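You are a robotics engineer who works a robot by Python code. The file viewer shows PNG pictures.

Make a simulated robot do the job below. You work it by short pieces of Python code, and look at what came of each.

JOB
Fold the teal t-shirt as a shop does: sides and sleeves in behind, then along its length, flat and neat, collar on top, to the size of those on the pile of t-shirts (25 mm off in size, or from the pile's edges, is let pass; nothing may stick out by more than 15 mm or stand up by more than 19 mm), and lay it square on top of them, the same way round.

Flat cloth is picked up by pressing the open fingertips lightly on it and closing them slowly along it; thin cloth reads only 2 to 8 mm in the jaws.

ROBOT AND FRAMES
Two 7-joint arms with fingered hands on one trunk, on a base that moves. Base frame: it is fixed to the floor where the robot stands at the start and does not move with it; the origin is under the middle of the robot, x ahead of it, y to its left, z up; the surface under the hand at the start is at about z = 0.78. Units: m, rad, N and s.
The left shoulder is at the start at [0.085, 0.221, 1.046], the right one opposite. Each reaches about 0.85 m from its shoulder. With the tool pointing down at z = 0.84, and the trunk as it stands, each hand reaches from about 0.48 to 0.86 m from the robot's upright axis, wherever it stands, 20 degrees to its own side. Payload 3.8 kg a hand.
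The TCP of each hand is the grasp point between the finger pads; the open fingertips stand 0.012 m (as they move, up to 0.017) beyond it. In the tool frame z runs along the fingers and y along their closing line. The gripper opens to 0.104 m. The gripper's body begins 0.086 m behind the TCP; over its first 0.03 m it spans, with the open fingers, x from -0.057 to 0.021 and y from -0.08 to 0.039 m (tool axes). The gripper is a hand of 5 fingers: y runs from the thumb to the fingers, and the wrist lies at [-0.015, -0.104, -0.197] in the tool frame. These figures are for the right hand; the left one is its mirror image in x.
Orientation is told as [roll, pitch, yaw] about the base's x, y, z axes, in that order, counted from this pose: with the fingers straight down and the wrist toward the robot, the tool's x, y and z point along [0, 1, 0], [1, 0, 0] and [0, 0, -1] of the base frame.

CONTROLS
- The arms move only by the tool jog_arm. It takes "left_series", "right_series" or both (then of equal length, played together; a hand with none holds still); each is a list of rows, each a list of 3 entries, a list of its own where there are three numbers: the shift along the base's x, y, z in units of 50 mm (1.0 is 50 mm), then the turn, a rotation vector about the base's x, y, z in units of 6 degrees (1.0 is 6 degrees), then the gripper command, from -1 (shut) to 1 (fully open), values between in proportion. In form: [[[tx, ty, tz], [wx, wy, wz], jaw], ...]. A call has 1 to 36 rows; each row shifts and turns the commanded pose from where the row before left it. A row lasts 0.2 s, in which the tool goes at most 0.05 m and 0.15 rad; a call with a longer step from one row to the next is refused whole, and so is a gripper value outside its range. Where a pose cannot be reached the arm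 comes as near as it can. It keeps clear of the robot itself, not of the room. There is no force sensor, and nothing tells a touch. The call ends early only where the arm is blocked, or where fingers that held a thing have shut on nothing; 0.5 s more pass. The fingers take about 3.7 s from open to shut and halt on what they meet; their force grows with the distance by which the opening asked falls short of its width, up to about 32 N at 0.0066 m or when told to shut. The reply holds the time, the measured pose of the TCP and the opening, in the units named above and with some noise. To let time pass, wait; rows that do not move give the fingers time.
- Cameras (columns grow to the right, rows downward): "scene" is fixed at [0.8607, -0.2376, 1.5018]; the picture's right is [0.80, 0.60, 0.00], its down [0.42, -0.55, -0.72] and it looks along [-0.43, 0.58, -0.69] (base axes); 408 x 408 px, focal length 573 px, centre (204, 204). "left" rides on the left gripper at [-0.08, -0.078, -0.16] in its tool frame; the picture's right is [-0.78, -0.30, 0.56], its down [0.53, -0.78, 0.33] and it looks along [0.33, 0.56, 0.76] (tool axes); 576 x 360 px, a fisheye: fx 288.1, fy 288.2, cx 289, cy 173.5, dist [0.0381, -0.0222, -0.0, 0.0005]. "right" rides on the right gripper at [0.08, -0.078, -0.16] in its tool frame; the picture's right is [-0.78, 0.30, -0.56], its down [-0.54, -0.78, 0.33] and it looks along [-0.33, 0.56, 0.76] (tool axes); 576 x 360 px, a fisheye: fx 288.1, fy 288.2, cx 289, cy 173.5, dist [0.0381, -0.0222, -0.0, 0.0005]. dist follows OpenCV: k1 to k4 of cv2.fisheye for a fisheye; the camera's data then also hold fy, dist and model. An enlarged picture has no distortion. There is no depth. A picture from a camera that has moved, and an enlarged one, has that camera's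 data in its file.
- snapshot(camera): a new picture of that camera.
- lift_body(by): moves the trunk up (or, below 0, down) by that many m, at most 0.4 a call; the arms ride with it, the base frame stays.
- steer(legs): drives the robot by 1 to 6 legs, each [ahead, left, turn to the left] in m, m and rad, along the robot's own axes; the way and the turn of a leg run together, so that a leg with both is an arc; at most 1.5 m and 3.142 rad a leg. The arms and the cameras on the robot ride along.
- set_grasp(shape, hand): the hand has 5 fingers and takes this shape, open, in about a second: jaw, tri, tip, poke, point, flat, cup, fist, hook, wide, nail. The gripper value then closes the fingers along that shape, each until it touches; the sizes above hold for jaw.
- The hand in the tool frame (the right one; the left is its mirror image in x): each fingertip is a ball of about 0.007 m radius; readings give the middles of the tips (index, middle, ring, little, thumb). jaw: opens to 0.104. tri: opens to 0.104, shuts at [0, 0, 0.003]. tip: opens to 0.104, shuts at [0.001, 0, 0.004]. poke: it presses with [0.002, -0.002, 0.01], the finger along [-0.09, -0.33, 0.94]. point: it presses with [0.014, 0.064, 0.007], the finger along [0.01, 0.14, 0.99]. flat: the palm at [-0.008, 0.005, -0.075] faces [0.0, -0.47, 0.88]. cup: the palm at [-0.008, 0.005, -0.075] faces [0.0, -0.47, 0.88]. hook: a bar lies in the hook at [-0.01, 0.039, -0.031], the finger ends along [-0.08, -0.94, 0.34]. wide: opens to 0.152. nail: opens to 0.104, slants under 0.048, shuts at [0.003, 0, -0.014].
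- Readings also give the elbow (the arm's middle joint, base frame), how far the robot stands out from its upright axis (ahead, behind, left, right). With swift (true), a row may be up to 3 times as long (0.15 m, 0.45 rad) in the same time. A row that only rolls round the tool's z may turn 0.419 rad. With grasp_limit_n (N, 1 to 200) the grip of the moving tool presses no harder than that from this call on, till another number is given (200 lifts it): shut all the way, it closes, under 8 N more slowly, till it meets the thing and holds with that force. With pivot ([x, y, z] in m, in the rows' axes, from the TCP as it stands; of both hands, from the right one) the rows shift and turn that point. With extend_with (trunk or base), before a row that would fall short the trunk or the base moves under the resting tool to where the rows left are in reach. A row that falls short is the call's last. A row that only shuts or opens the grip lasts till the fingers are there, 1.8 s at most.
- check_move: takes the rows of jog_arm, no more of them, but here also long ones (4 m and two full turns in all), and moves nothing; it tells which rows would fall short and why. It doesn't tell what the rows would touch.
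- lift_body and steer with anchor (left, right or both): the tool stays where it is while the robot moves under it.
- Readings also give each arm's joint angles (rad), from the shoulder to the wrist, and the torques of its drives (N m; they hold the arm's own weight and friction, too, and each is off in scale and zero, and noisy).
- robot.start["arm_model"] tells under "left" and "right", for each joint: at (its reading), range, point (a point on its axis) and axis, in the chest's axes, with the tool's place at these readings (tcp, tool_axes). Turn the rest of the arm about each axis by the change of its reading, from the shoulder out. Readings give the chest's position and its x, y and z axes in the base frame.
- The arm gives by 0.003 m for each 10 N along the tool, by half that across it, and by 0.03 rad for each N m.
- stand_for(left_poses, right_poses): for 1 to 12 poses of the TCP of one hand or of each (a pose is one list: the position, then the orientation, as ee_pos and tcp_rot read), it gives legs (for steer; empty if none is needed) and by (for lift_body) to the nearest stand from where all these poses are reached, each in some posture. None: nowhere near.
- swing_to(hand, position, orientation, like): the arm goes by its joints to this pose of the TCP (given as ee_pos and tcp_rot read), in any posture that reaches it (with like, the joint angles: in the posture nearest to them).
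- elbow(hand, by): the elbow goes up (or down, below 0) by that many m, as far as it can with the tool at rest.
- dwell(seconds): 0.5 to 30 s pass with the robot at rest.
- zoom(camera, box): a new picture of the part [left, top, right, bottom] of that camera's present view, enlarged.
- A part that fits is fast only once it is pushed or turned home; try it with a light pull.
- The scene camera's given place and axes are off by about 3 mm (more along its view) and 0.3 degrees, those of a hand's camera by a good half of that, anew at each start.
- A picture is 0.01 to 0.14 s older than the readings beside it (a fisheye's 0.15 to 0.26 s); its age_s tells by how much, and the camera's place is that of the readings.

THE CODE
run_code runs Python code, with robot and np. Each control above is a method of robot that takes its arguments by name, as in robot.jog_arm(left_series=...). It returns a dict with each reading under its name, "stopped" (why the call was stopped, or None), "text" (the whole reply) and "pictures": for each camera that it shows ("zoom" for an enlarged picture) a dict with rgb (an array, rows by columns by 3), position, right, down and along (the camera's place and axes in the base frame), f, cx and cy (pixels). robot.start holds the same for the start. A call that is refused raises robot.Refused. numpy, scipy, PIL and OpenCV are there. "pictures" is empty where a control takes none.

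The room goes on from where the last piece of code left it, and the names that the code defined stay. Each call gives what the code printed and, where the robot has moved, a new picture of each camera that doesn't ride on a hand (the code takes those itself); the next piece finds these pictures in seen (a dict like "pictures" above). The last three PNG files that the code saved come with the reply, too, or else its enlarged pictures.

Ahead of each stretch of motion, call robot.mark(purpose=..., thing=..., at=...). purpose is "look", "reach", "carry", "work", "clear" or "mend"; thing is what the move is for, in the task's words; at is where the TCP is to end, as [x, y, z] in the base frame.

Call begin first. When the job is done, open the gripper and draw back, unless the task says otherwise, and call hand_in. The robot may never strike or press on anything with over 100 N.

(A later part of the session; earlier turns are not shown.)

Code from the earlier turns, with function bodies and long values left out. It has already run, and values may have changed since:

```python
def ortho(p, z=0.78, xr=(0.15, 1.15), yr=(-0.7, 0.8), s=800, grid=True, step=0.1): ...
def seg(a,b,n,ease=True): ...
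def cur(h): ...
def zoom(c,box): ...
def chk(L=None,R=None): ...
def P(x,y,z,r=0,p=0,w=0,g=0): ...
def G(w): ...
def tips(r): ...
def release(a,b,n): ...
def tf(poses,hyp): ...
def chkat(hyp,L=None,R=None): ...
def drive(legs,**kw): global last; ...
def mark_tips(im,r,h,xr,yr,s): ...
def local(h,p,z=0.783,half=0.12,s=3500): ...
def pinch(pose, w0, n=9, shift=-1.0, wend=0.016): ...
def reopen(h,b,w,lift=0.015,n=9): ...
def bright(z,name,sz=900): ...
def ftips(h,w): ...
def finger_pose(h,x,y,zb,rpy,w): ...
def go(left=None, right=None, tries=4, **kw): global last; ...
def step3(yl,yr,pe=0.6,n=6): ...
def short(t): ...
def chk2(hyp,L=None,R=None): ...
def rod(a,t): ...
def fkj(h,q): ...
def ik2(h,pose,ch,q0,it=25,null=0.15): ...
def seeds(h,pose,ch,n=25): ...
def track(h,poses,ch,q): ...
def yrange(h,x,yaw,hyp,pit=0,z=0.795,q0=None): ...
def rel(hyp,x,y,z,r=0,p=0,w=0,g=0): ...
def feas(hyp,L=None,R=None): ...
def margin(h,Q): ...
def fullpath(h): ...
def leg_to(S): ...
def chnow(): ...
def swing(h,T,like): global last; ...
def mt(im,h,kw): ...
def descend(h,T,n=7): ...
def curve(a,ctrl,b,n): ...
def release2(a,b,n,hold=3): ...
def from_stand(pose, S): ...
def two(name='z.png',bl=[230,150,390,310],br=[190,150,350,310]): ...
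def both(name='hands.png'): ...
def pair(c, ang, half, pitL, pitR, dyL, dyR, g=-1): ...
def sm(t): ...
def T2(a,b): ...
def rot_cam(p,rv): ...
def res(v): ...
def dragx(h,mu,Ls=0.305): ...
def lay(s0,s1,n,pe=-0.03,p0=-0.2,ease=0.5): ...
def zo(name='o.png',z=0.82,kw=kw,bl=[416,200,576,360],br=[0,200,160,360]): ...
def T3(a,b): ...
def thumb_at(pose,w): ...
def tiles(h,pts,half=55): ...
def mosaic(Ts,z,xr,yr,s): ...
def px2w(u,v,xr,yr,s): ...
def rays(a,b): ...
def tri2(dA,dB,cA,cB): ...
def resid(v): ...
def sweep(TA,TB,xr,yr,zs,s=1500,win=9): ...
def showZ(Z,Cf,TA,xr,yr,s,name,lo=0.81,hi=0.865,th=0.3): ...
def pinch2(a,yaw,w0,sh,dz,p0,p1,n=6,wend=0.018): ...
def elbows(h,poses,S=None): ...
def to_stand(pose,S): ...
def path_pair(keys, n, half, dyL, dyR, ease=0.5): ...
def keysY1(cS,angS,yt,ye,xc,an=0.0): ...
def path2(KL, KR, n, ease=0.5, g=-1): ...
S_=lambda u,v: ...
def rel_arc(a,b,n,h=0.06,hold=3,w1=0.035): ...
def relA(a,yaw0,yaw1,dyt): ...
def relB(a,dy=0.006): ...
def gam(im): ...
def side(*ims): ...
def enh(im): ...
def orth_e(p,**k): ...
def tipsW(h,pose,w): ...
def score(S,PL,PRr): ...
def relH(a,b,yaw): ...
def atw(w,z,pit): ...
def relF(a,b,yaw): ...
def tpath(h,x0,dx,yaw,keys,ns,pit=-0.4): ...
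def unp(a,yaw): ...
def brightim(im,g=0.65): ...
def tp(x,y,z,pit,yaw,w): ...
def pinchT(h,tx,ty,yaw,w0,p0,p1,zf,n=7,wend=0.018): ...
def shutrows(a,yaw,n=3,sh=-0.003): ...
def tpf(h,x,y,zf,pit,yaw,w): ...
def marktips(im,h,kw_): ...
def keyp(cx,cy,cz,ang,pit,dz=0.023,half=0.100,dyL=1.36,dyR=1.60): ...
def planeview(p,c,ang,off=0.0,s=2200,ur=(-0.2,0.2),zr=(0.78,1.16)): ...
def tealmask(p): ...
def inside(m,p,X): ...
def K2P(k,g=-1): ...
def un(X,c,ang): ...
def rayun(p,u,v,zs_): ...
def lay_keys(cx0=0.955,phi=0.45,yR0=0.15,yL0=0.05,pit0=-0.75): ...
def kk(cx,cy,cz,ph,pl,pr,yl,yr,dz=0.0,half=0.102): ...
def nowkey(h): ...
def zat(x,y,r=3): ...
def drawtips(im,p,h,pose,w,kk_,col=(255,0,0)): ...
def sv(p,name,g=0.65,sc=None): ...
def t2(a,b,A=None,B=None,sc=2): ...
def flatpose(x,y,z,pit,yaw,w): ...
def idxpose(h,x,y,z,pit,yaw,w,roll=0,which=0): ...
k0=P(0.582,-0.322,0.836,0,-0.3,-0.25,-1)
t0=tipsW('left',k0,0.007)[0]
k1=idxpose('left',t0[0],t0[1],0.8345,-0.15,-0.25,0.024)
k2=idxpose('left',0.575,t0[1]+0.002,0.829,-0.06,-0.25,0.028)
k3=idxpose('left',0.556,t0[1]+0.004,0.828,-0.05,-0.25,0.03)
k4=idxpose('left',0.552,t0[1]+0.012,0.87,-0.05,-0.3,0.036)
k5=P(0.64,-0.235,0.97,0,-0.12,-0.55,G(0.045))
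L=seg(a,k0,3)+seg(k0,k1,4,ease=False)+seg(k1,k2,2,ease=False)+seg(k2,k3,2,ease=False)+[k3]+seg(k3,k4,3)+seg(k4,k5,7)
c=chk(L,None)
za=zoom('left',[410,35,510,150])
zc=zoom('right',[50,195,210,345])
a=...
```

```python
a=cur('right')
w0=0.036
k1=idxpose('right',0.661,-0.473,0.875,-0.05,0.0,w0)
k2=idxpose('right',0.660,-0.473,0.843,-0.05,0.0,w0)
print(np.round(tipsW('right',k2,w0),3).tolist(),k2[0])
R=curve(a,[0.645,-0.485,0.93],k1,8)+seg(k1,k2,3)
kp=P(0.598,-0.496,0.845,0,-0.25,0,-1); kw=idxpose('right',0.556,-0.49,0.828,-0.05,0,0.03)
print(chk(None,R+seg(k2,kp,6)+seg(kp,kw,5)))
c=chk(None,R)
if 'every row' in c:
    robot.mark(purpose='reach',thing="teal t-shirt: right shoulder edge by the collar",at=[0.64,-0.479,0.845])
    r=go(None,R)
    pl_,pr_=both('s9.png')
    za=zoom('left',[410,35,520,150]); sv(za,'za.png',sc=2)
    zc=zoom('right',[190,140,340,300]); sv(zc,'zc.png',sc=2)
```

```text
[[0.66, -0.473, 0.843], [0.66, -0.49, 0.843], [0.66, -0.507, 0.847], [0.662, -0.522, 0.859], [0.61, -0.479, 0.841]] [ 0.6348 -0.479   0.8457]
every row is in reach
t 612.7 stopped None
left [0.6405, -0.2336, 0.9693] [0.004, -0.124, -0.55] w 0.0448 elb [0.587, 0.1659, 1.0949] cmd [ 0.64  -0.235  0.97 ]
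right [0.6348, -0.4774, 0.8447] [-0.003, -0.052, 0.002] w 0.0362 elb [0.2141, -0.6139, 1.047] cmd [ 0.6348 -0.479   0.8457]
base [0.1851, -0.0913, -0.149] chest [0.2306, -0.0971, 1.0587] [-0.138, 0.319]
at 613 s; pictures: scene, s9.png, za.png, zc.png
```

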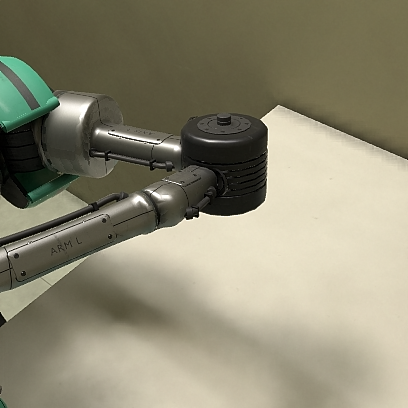

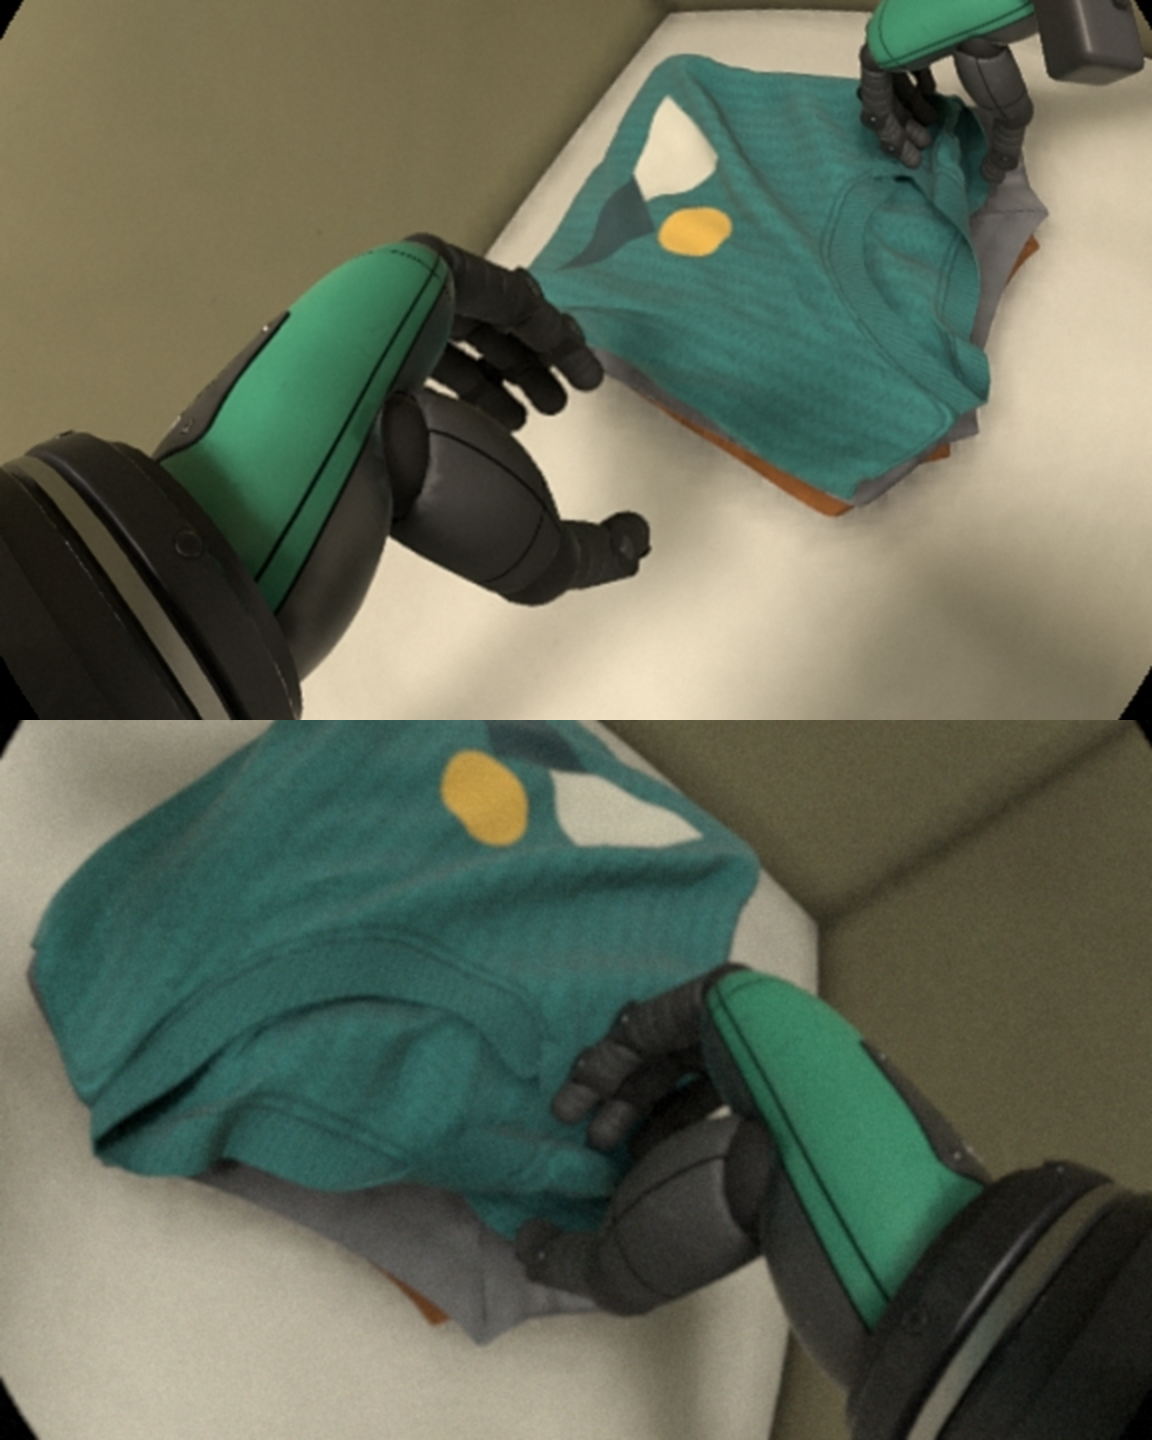

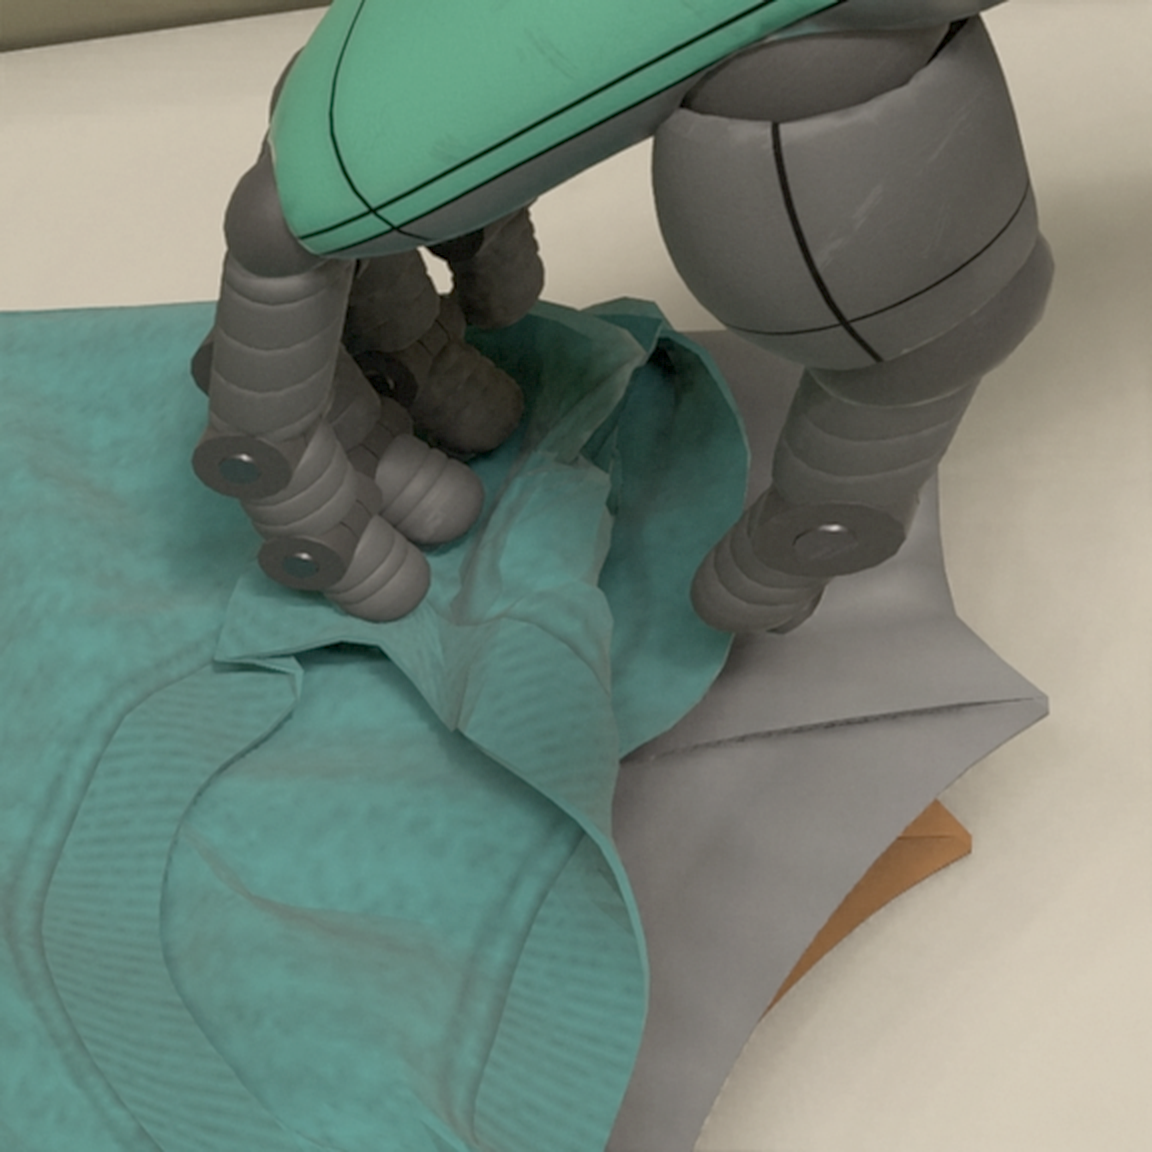

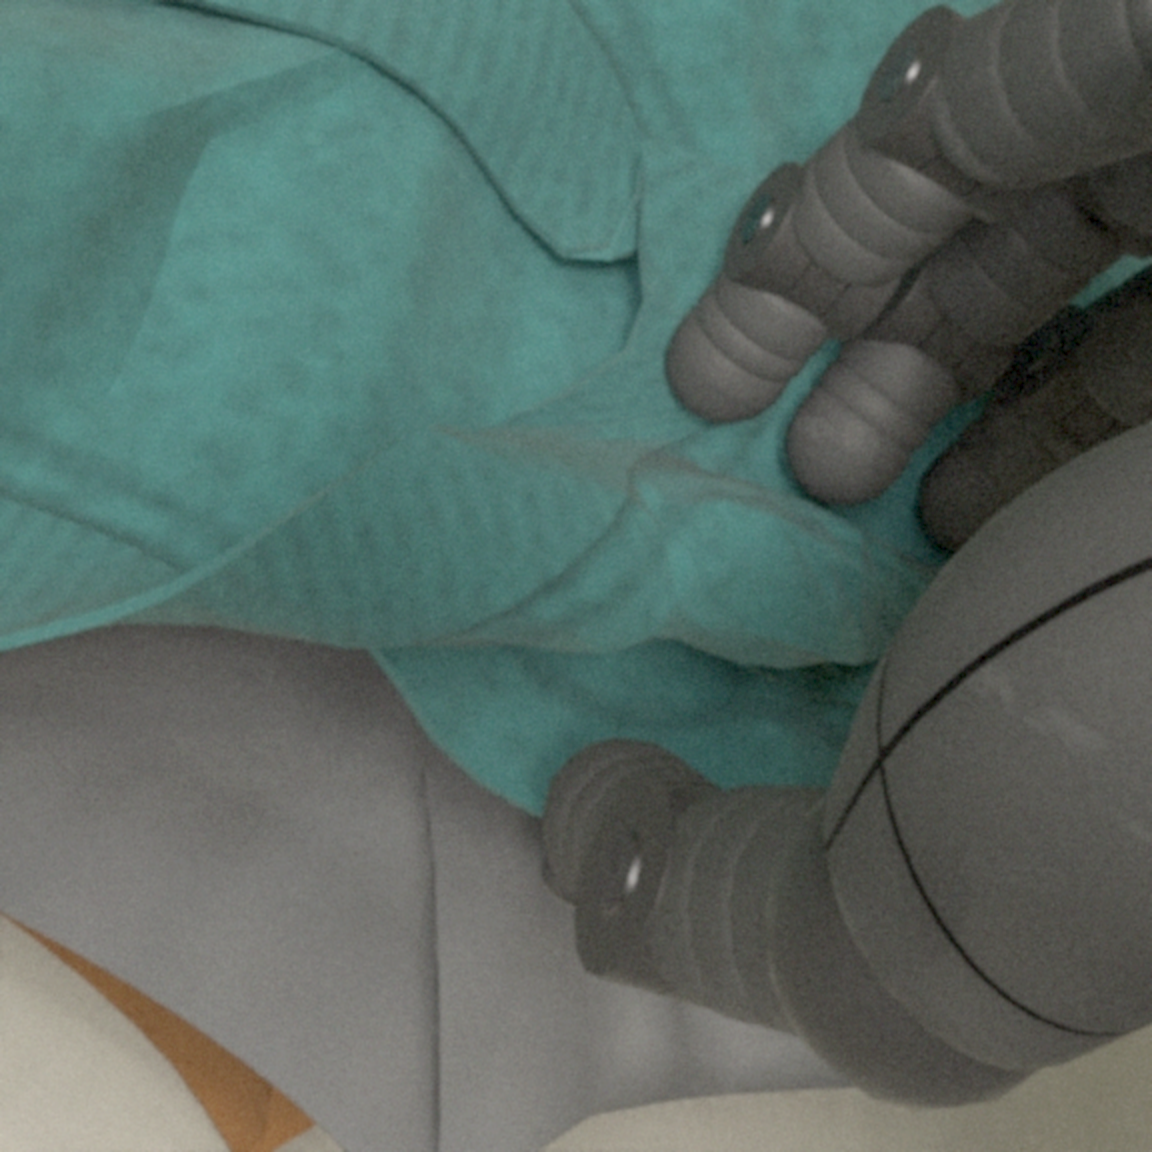

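```python
a=cur('right')
k1=idxpose('right',0.660,-0.4735,0.8395,-0.13,0.0,0.033)
k2=idxpose('right',0.654,-0.474,0.839,-0.15,0.0,0.016)
print(np.round(tipsW('right',k1,0.033),3).tolist()); print(np.round(tipsW('right',k2,0.016),3).tolist())
k3=(k2[0]+np.array([0.002,0,0]),k2[1],-1)
R=seg(a,k1,2)+seg(k1,k2,4,ease=False)+[k3,k3]
c=chk(None,R); print(c)
if 'every row' in c:
    r=go(None,R)
    za=zoom('left',[410,35,520,150]); sv(za,'za.png',sc=2)
    zc=zoom('right',[190,140,340,300]); sv(zc,'zc.png',sc=2)
```

```text
[[0.66, -0.474, 0.84], [0.66, -0.49, 0.84], [0.659, -0.507, 0.843], [0.661, -0.522, 0.856], [0.613, -0.48, 0.834]]
[[0.654, -0.474, 0.839], [0.654, -0.491, 0.839], [0.653, -0.508, 0.843], [0.655, -0.523, 0.855], [0.624, -0.48, 0.836]]
every row is in reach
t 614.9 stopped None
left [0.6405, -0.2336, 0.9693] [0.004, -0.124, -0.55] w 0.0448 elb [0.587, 0.1659, 1.0949] cmd [ 0.64  -0.235  0.97 ]
right [0.6409, -0.4784, 0.8403] [-0.002, -0.143, 0.002] w 0.0142 elb [0.2029, -0.6131, 1.0459] cmd [ 0.6406 -0.48    0.8407]
base [0.1851, -0.0913, -0.149] chest [0.2305, -0.0971, 1.0587] [-0.138, 0.319]
at 616 s; pictures: scene, za.png, zc.png
```

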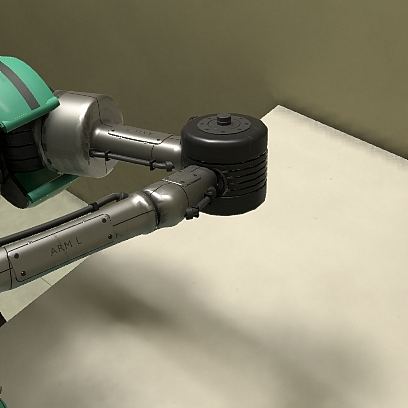

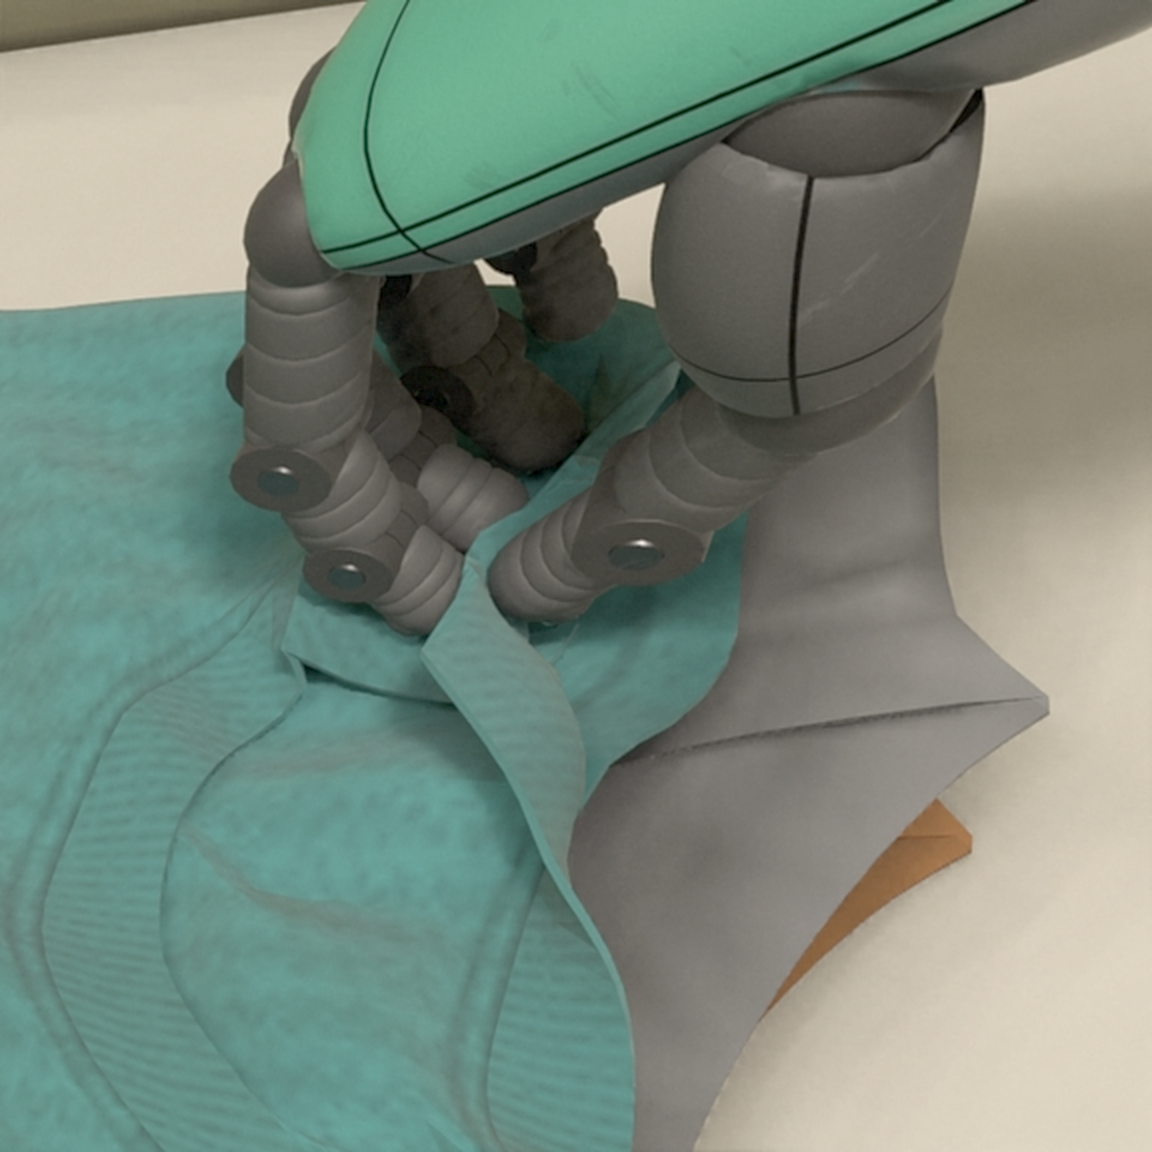

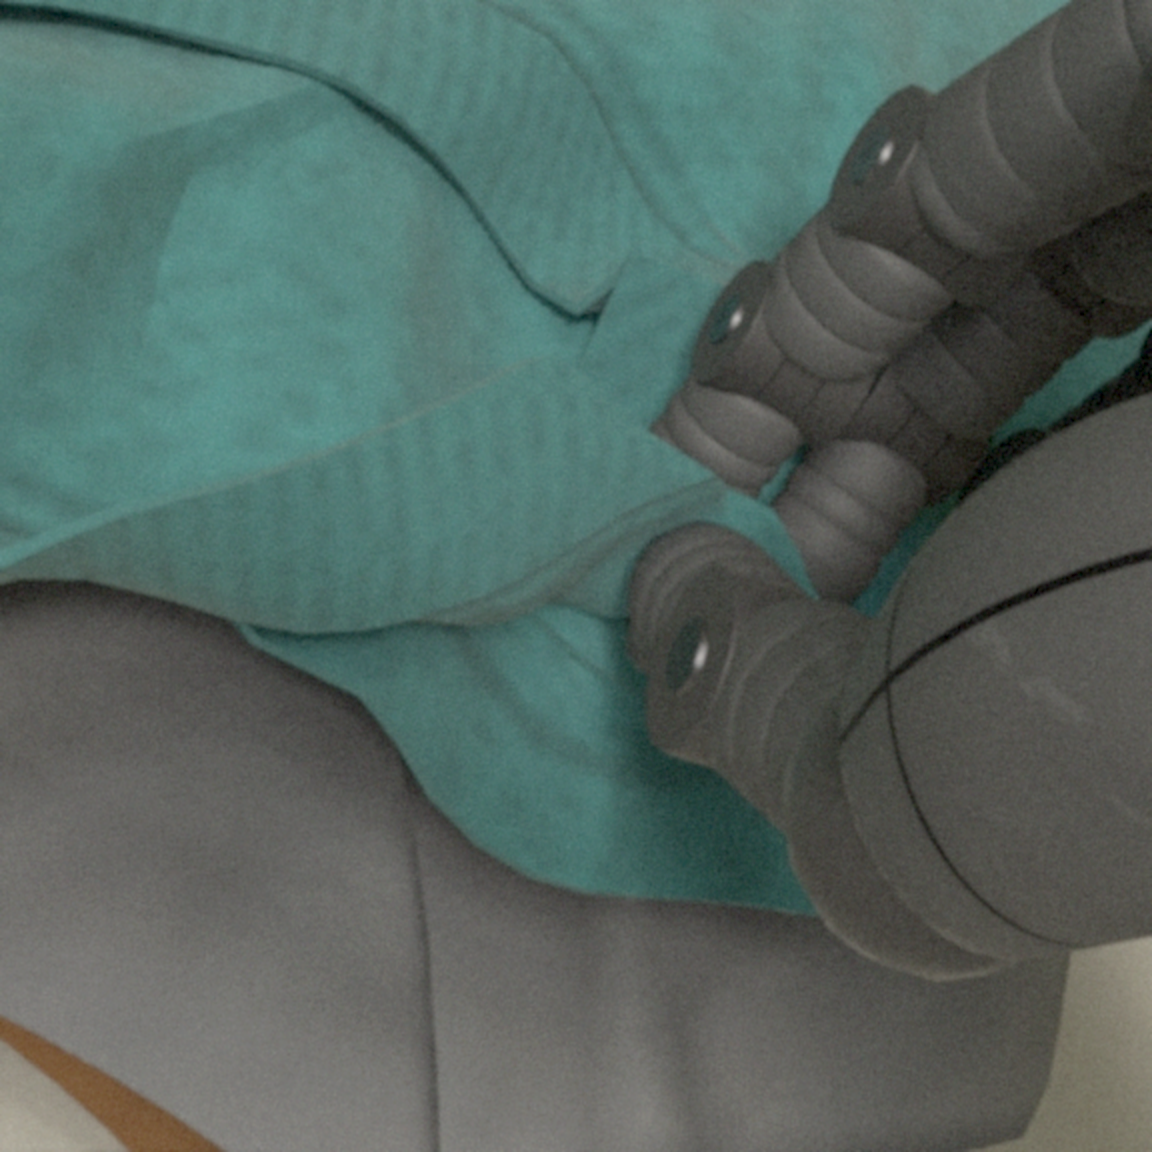

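```python
a=cur('right'); a=(a[0],a[1],-1)
kp=P(0.596,-0.496,0.843,0,-0.28,0.05,-1)
R=curve(a,[0.625,-0.487,0.858],kp,9)
c=chk(None,R); print(c)
if 'every row' in c:
    robot.mark(purpose='work',thing="teal t-shirt: draw the right shoulder flat",at=[0.596,-0.496,0.838])
    r=go(None,R)
    pl_,pr_=both('s9.png')
    im=ortho(pl_,z=0.836,xr=(0.54,1.0),yr=(-0.6,-0.2),s=2400,step=0.05); im=brightim(im,0.7); im.save('o1.png')
    za=zoom('left',[410,35,540,170]); sv(za,'za.png',sc=2)
```

```text
every row is in reach
t 618.1 stopped None
left [0.6406, -0.2336, 0.9693] [0.004, -0.124, -0.55] w 0.0448 elb [0.587, 0.166, 1.094] cmd [ 0.64  -0.235  0.97 ]
right [0.5969, -0.4943, 0.8425] [-0.003, -0.281, 0.052] w 0.005 elb [0.1251, -0.593, 1.043] cmd [ 0.596 -0.496  0.843]
base [0.1851, -0.0913, -0.149] chest [0.2311, -0.0968, 1.0578] [-0.138, 0.319]
at 618 s; pictures: scene, s9.png, o1.png, za.png
```

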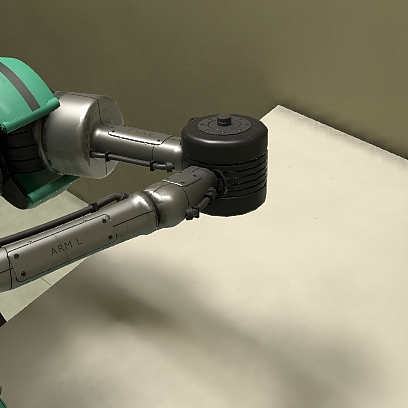

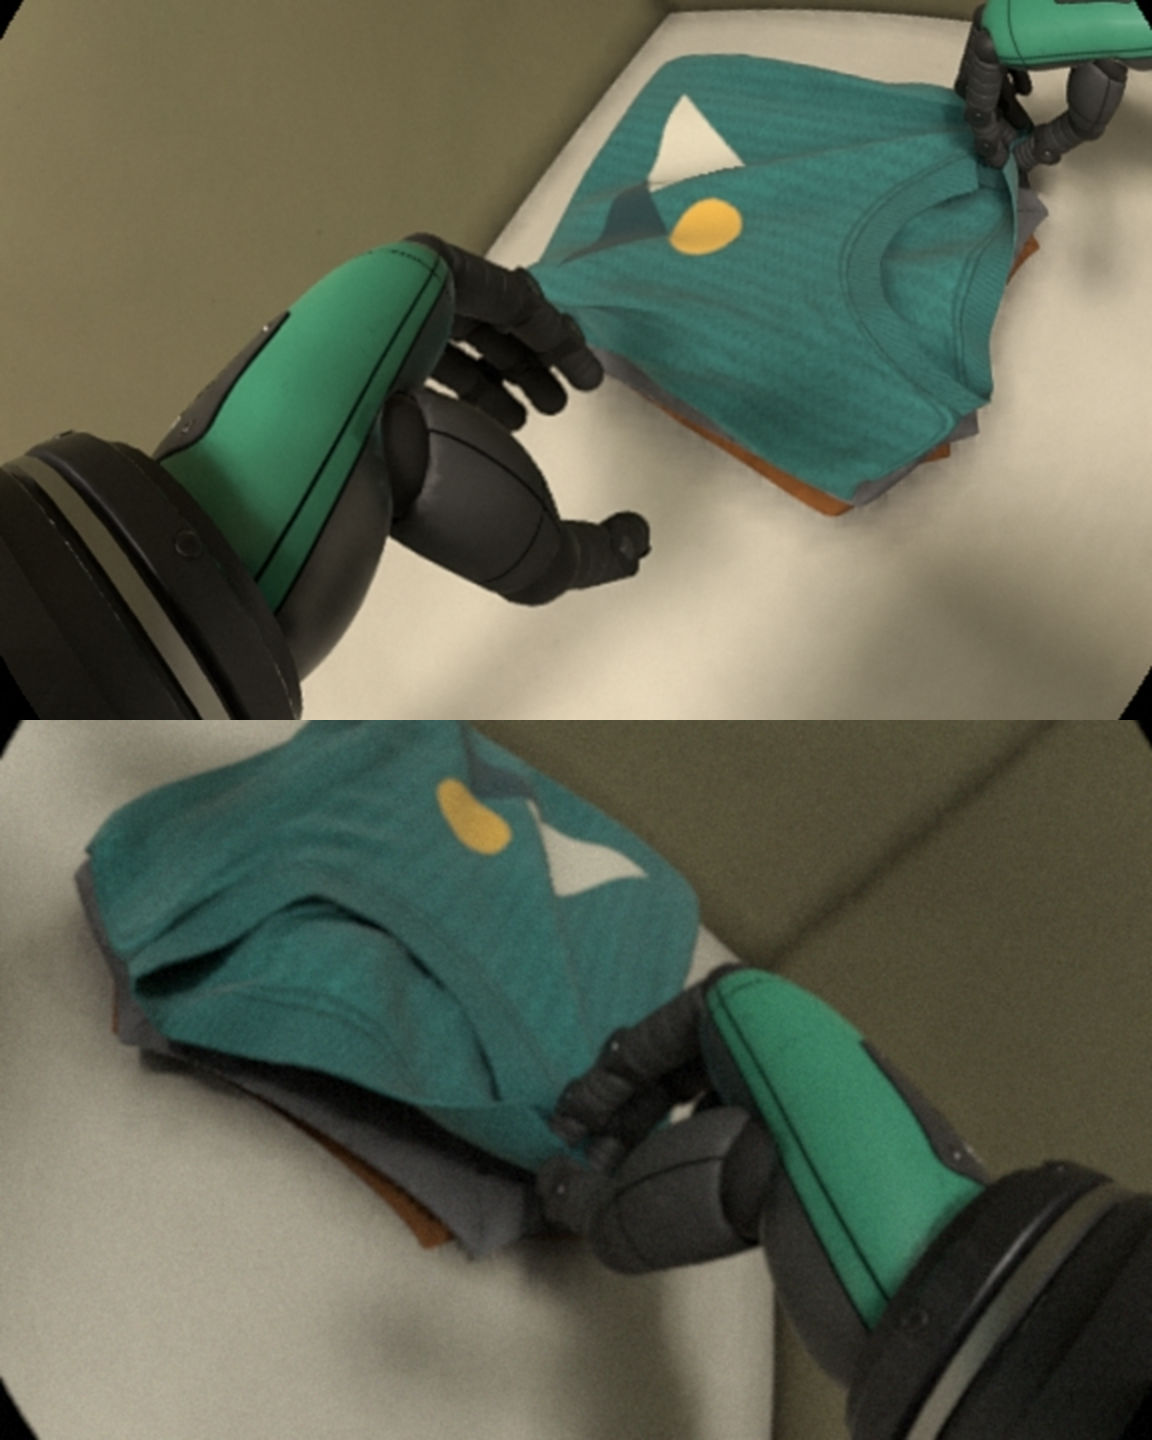

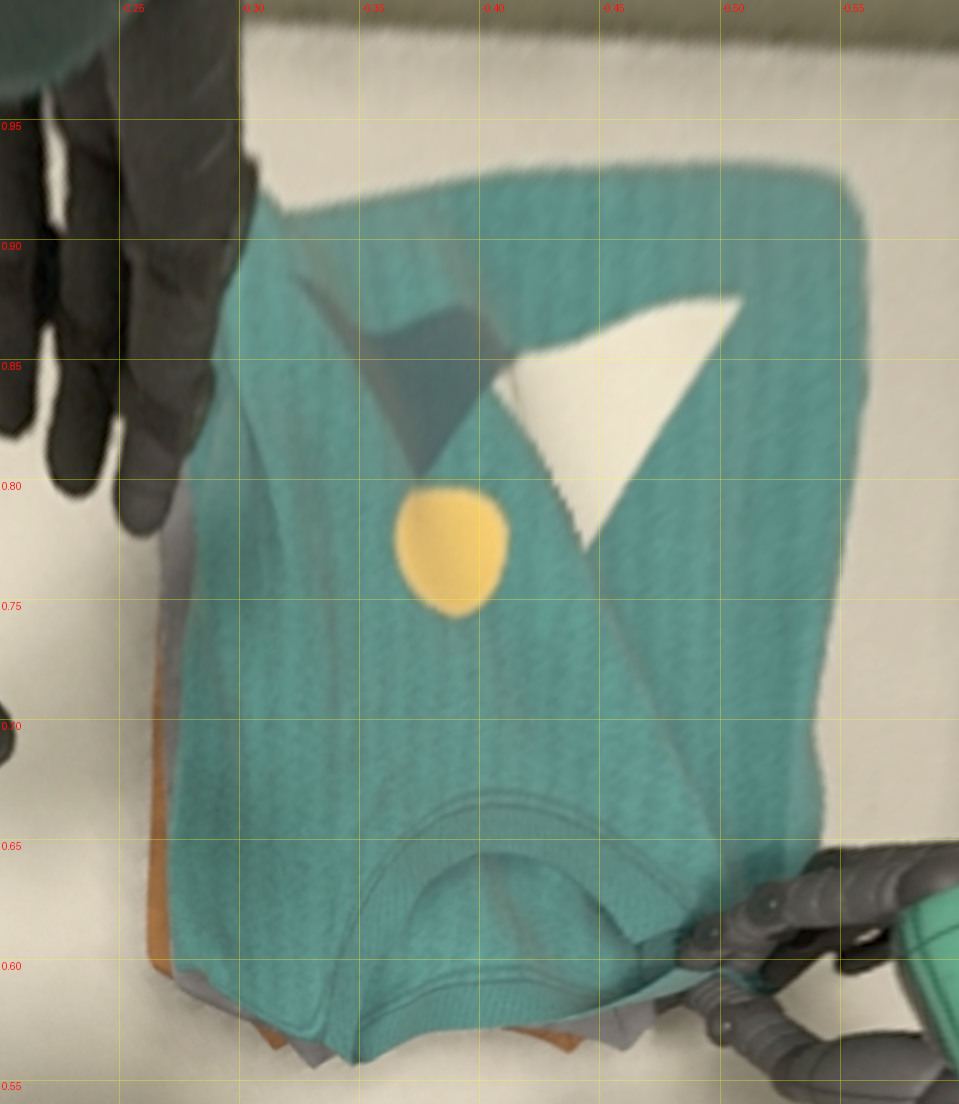

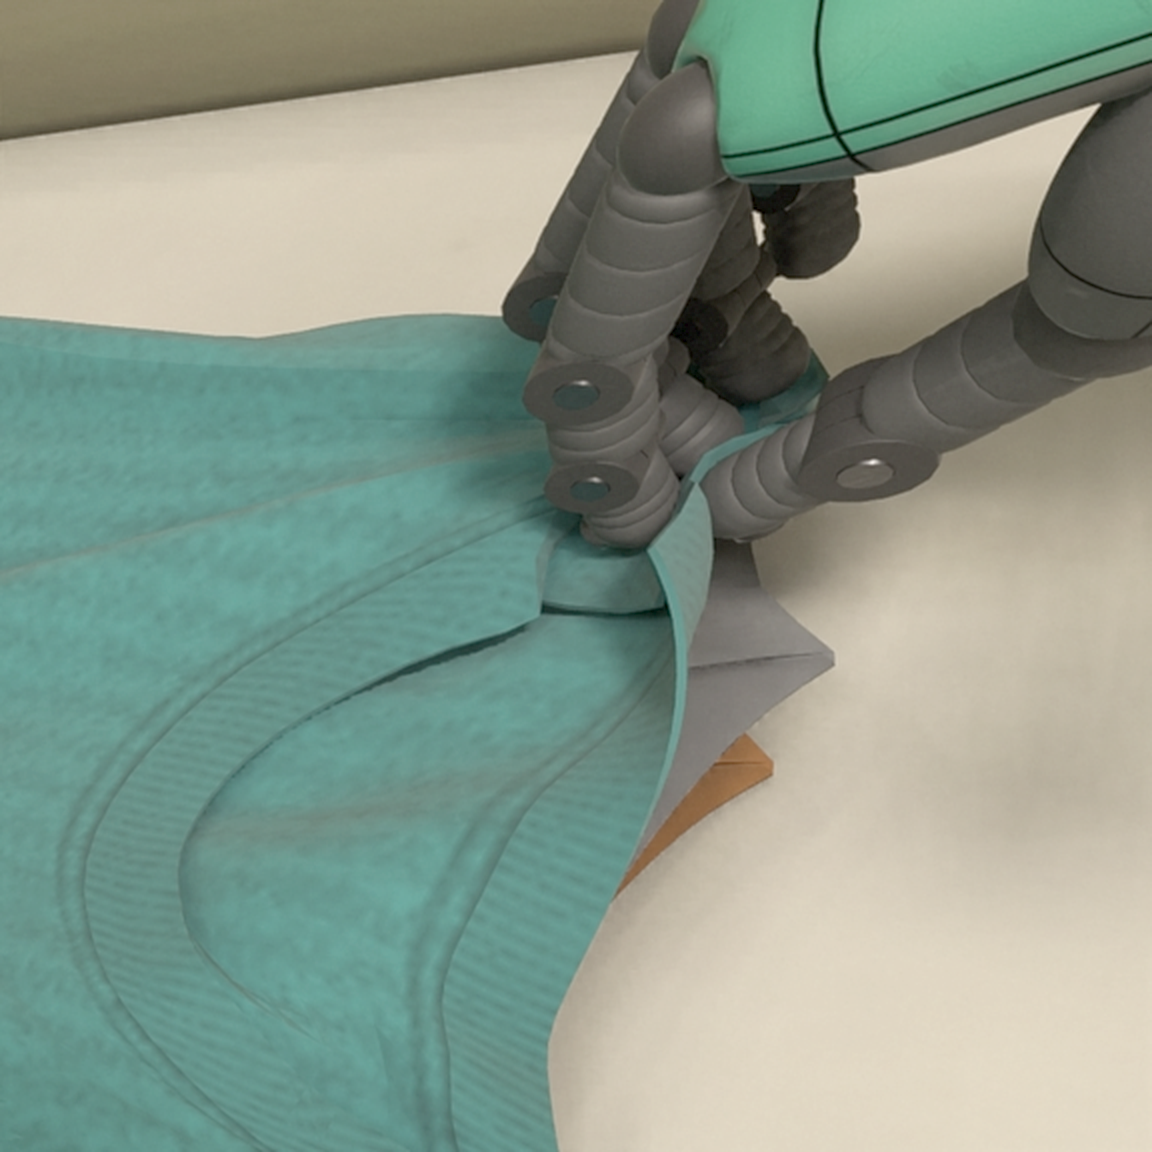

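```python
a=cur('right'); a=(a[0],a[1],-1)
k0=P(0.599,-0.495,0.836,0,-0.25,0.05,-1)
t0=tipsW('right',k0,0.005)[0]; print(t0)
k1=idxpose('right',t0[0],t0[1],0.836,-0.13,0.05,0.024)
k2=idxpose('right',0.590,t0[1]+0.002,0.832,-0.06,0.05,0.028)
k3=idxpose('right',0.572,t0[1]+0.004,0.830,-0.05,0.05,0.03)
k4=idxpose('right',0.570,t0[1],0.872,-0.05,0.05,0.036)
k5=P(0.70,-0.535,0.99,0,-0.1,0.15,G(0.045))
R=seg(a,k0,2)+seg(k0,k1,4,ease=False)+seg(k1,k2,2,ease=False)+seg(k2,k3,2,ease=False)+[k3]+seg(k3,k4,3)+seg(k4,k5,8)
c=chk(None,R); print(c); print(elbows('right',[k3,k5]))
if 'every row' in c:
    robot.mark(purpose='clear',thing="teal t-shirt: let go of the right shoulder",at=[0.70,-0.535,0.99])
    r=go(None,R)
    pl_,pr_=both('s10.png')
    im=ortho(pl_,z=0.836,xr=(0.54,1.0),yr=(-0.6,-0.2),s=2400,step=0.05); im=brightim(im,0.7); im.save('o1.png')
    im=ortho(pr_,z=0.836,xr=(0.54,1.0),yr=(-0.6,-0.2),s=2400,step=0.05); im=brightim(im,0.6); im.save('o2.png')
```

```text
[ 0.6089 -0.4885  0.8345]
every row is in reach
[([0.12, -0.59, 1.05], np.float64(0.0)), ([0.27, -0.61, 1.06], np.float64(0.0))]
t 623.1 stopped None
left [0.6408, -0.2335, 0.9691] [0.004, -0.124, -0.55] w 0.0448 elb [0.587, 0.166, 1.094] cmd [ 0.64  -0.235  0.97 ]
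right [0.7007, -0.5332, 0.9894] [-0.002, -0.099, 0.148] w 0.0444 elb [0.2731, -0.6119, 1.0661] cmd [ 0.7   -0.535  0.99 ]
base [0.1852, -0.0913, -0.149] chest [0.2314, -0.0969, 1.0577] [-0.138, 0.319]
at 623 s; pictures: scene, s10.png, o1.png, o2.png
```

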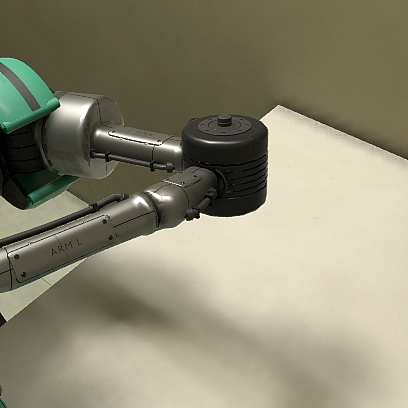

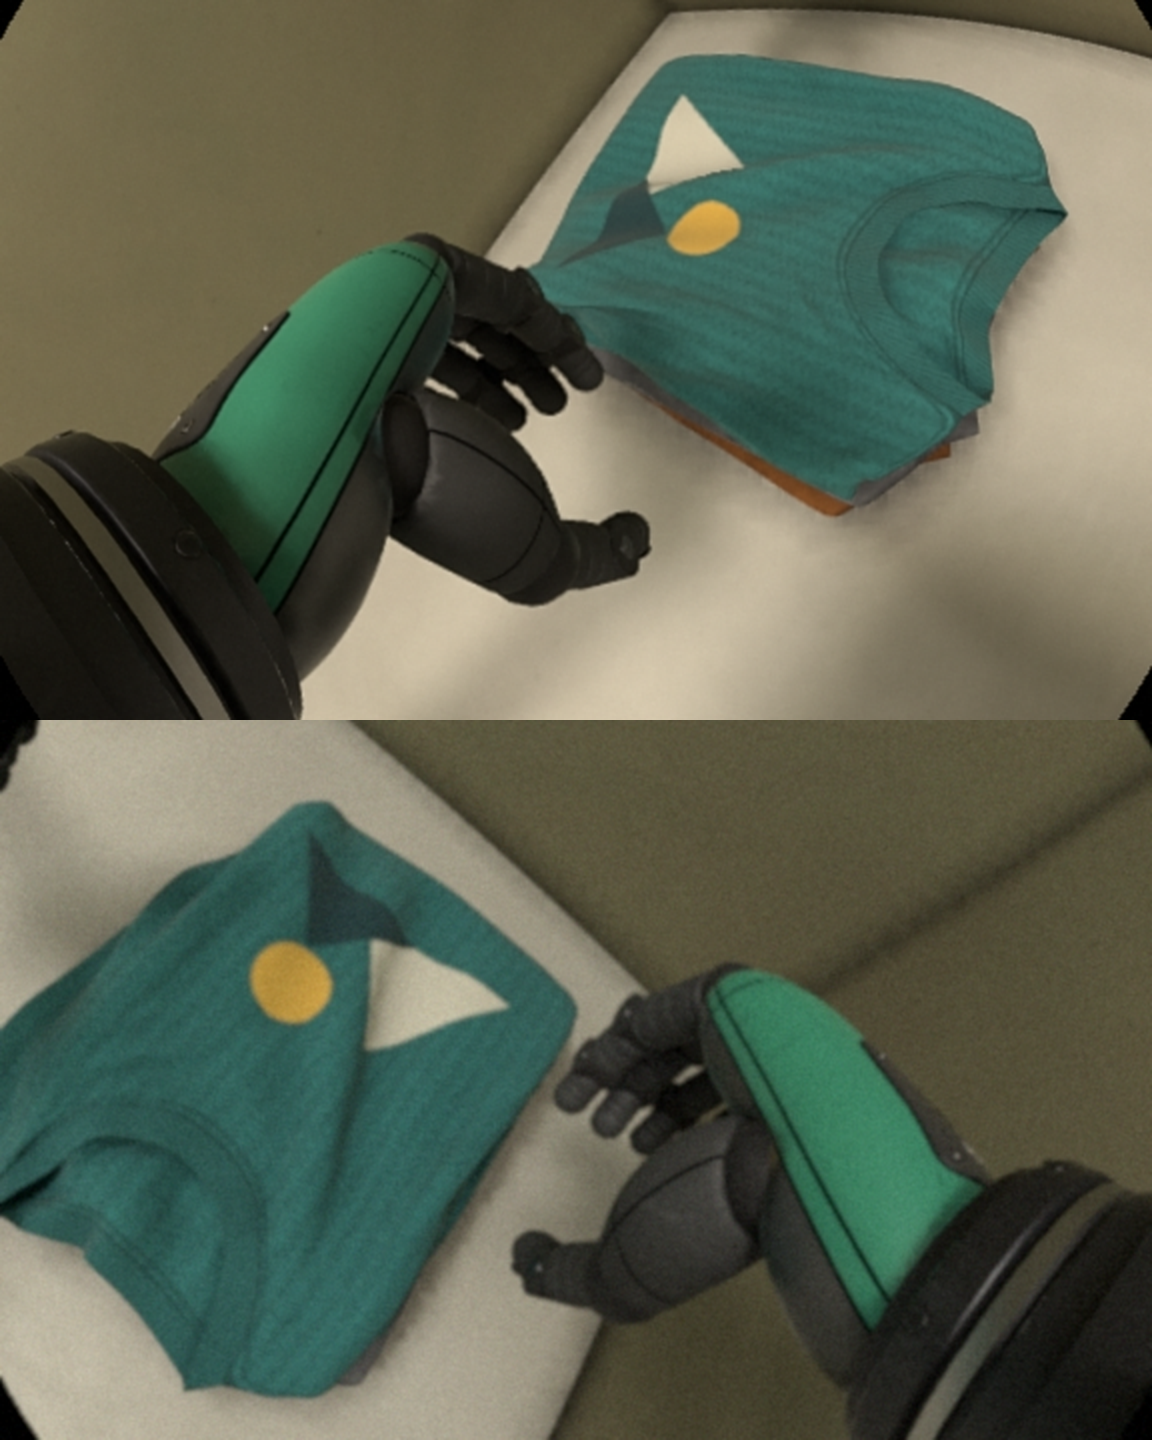

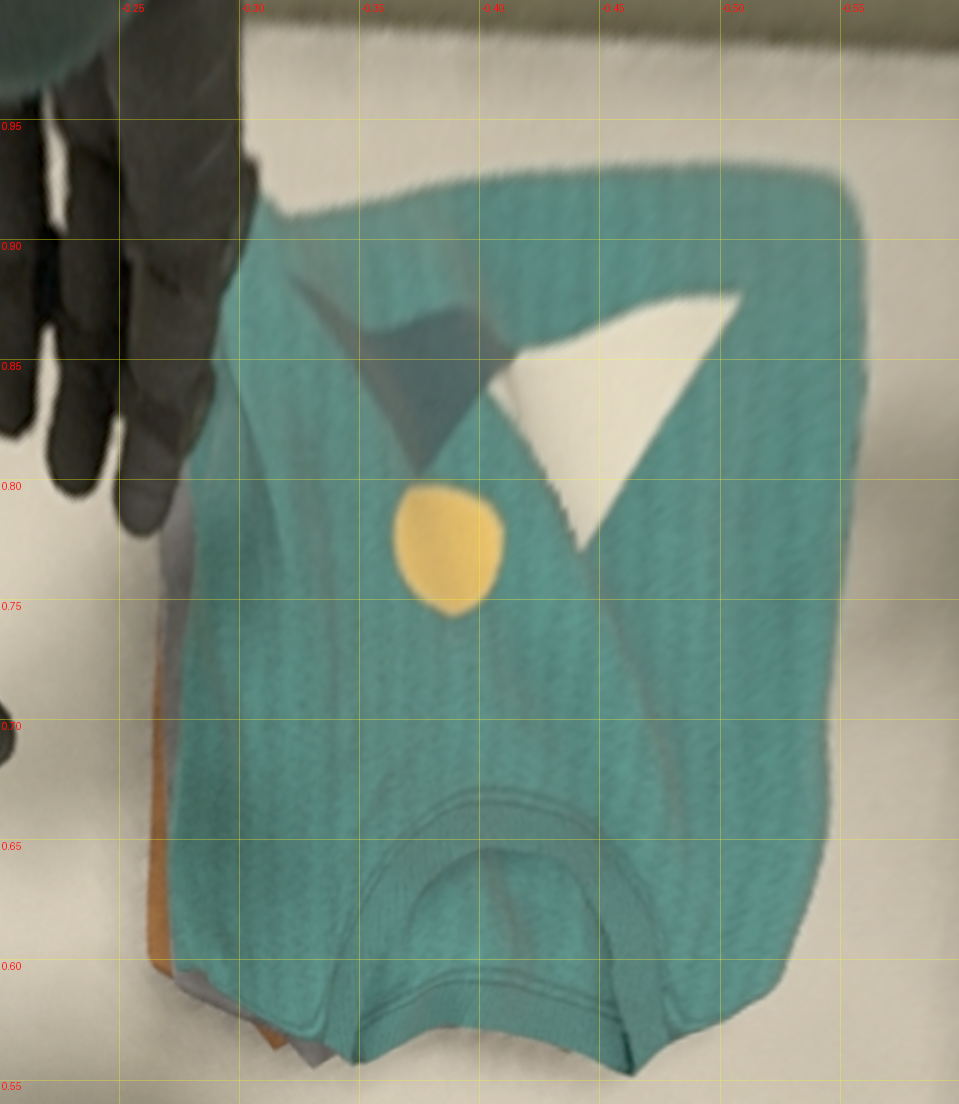

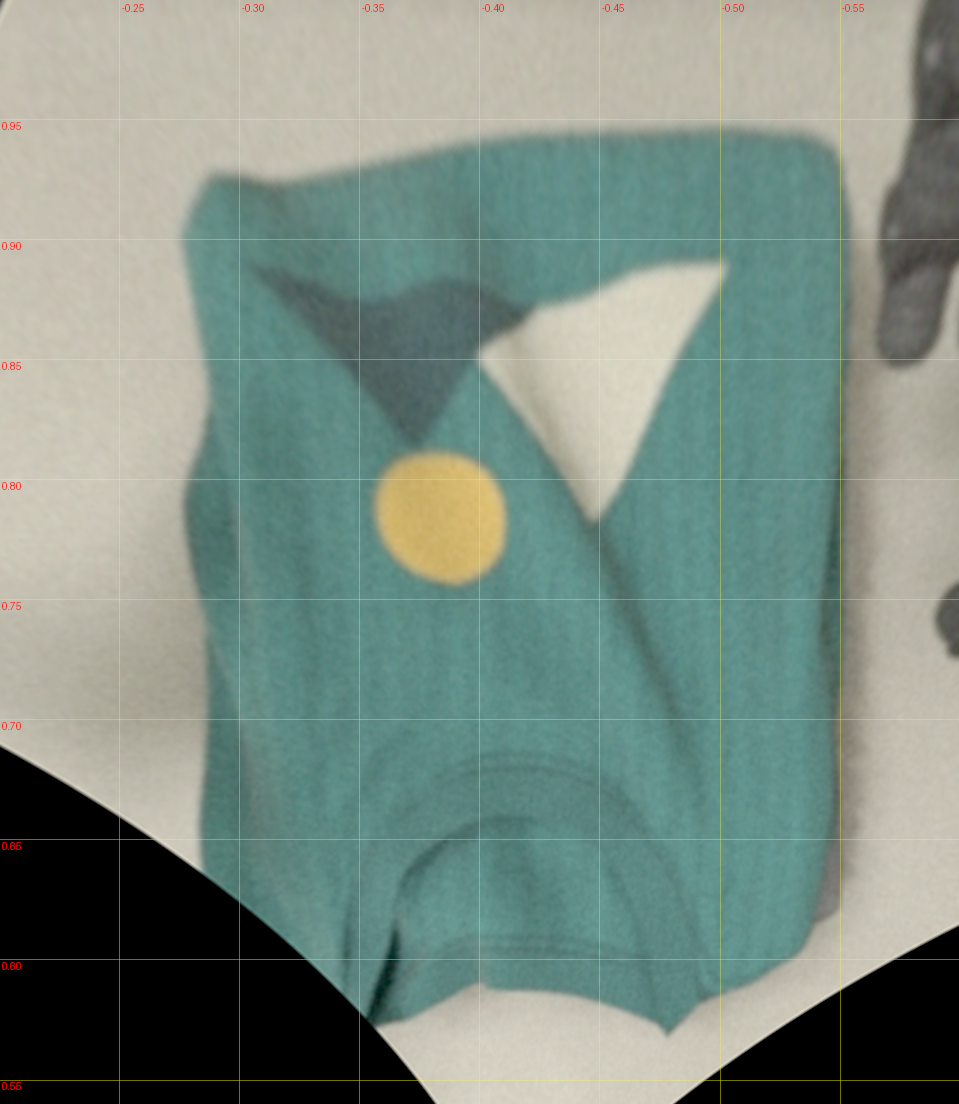

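```python
za=zoom('left',[250,10,420,180]); sv(za,'za.png',sc=2)
zc=zoom('right',[90,25,300,215]); sv(zc,'zc.png',sc=2)
```

```text
at 623 s; pictures: za.png, zc.png
```

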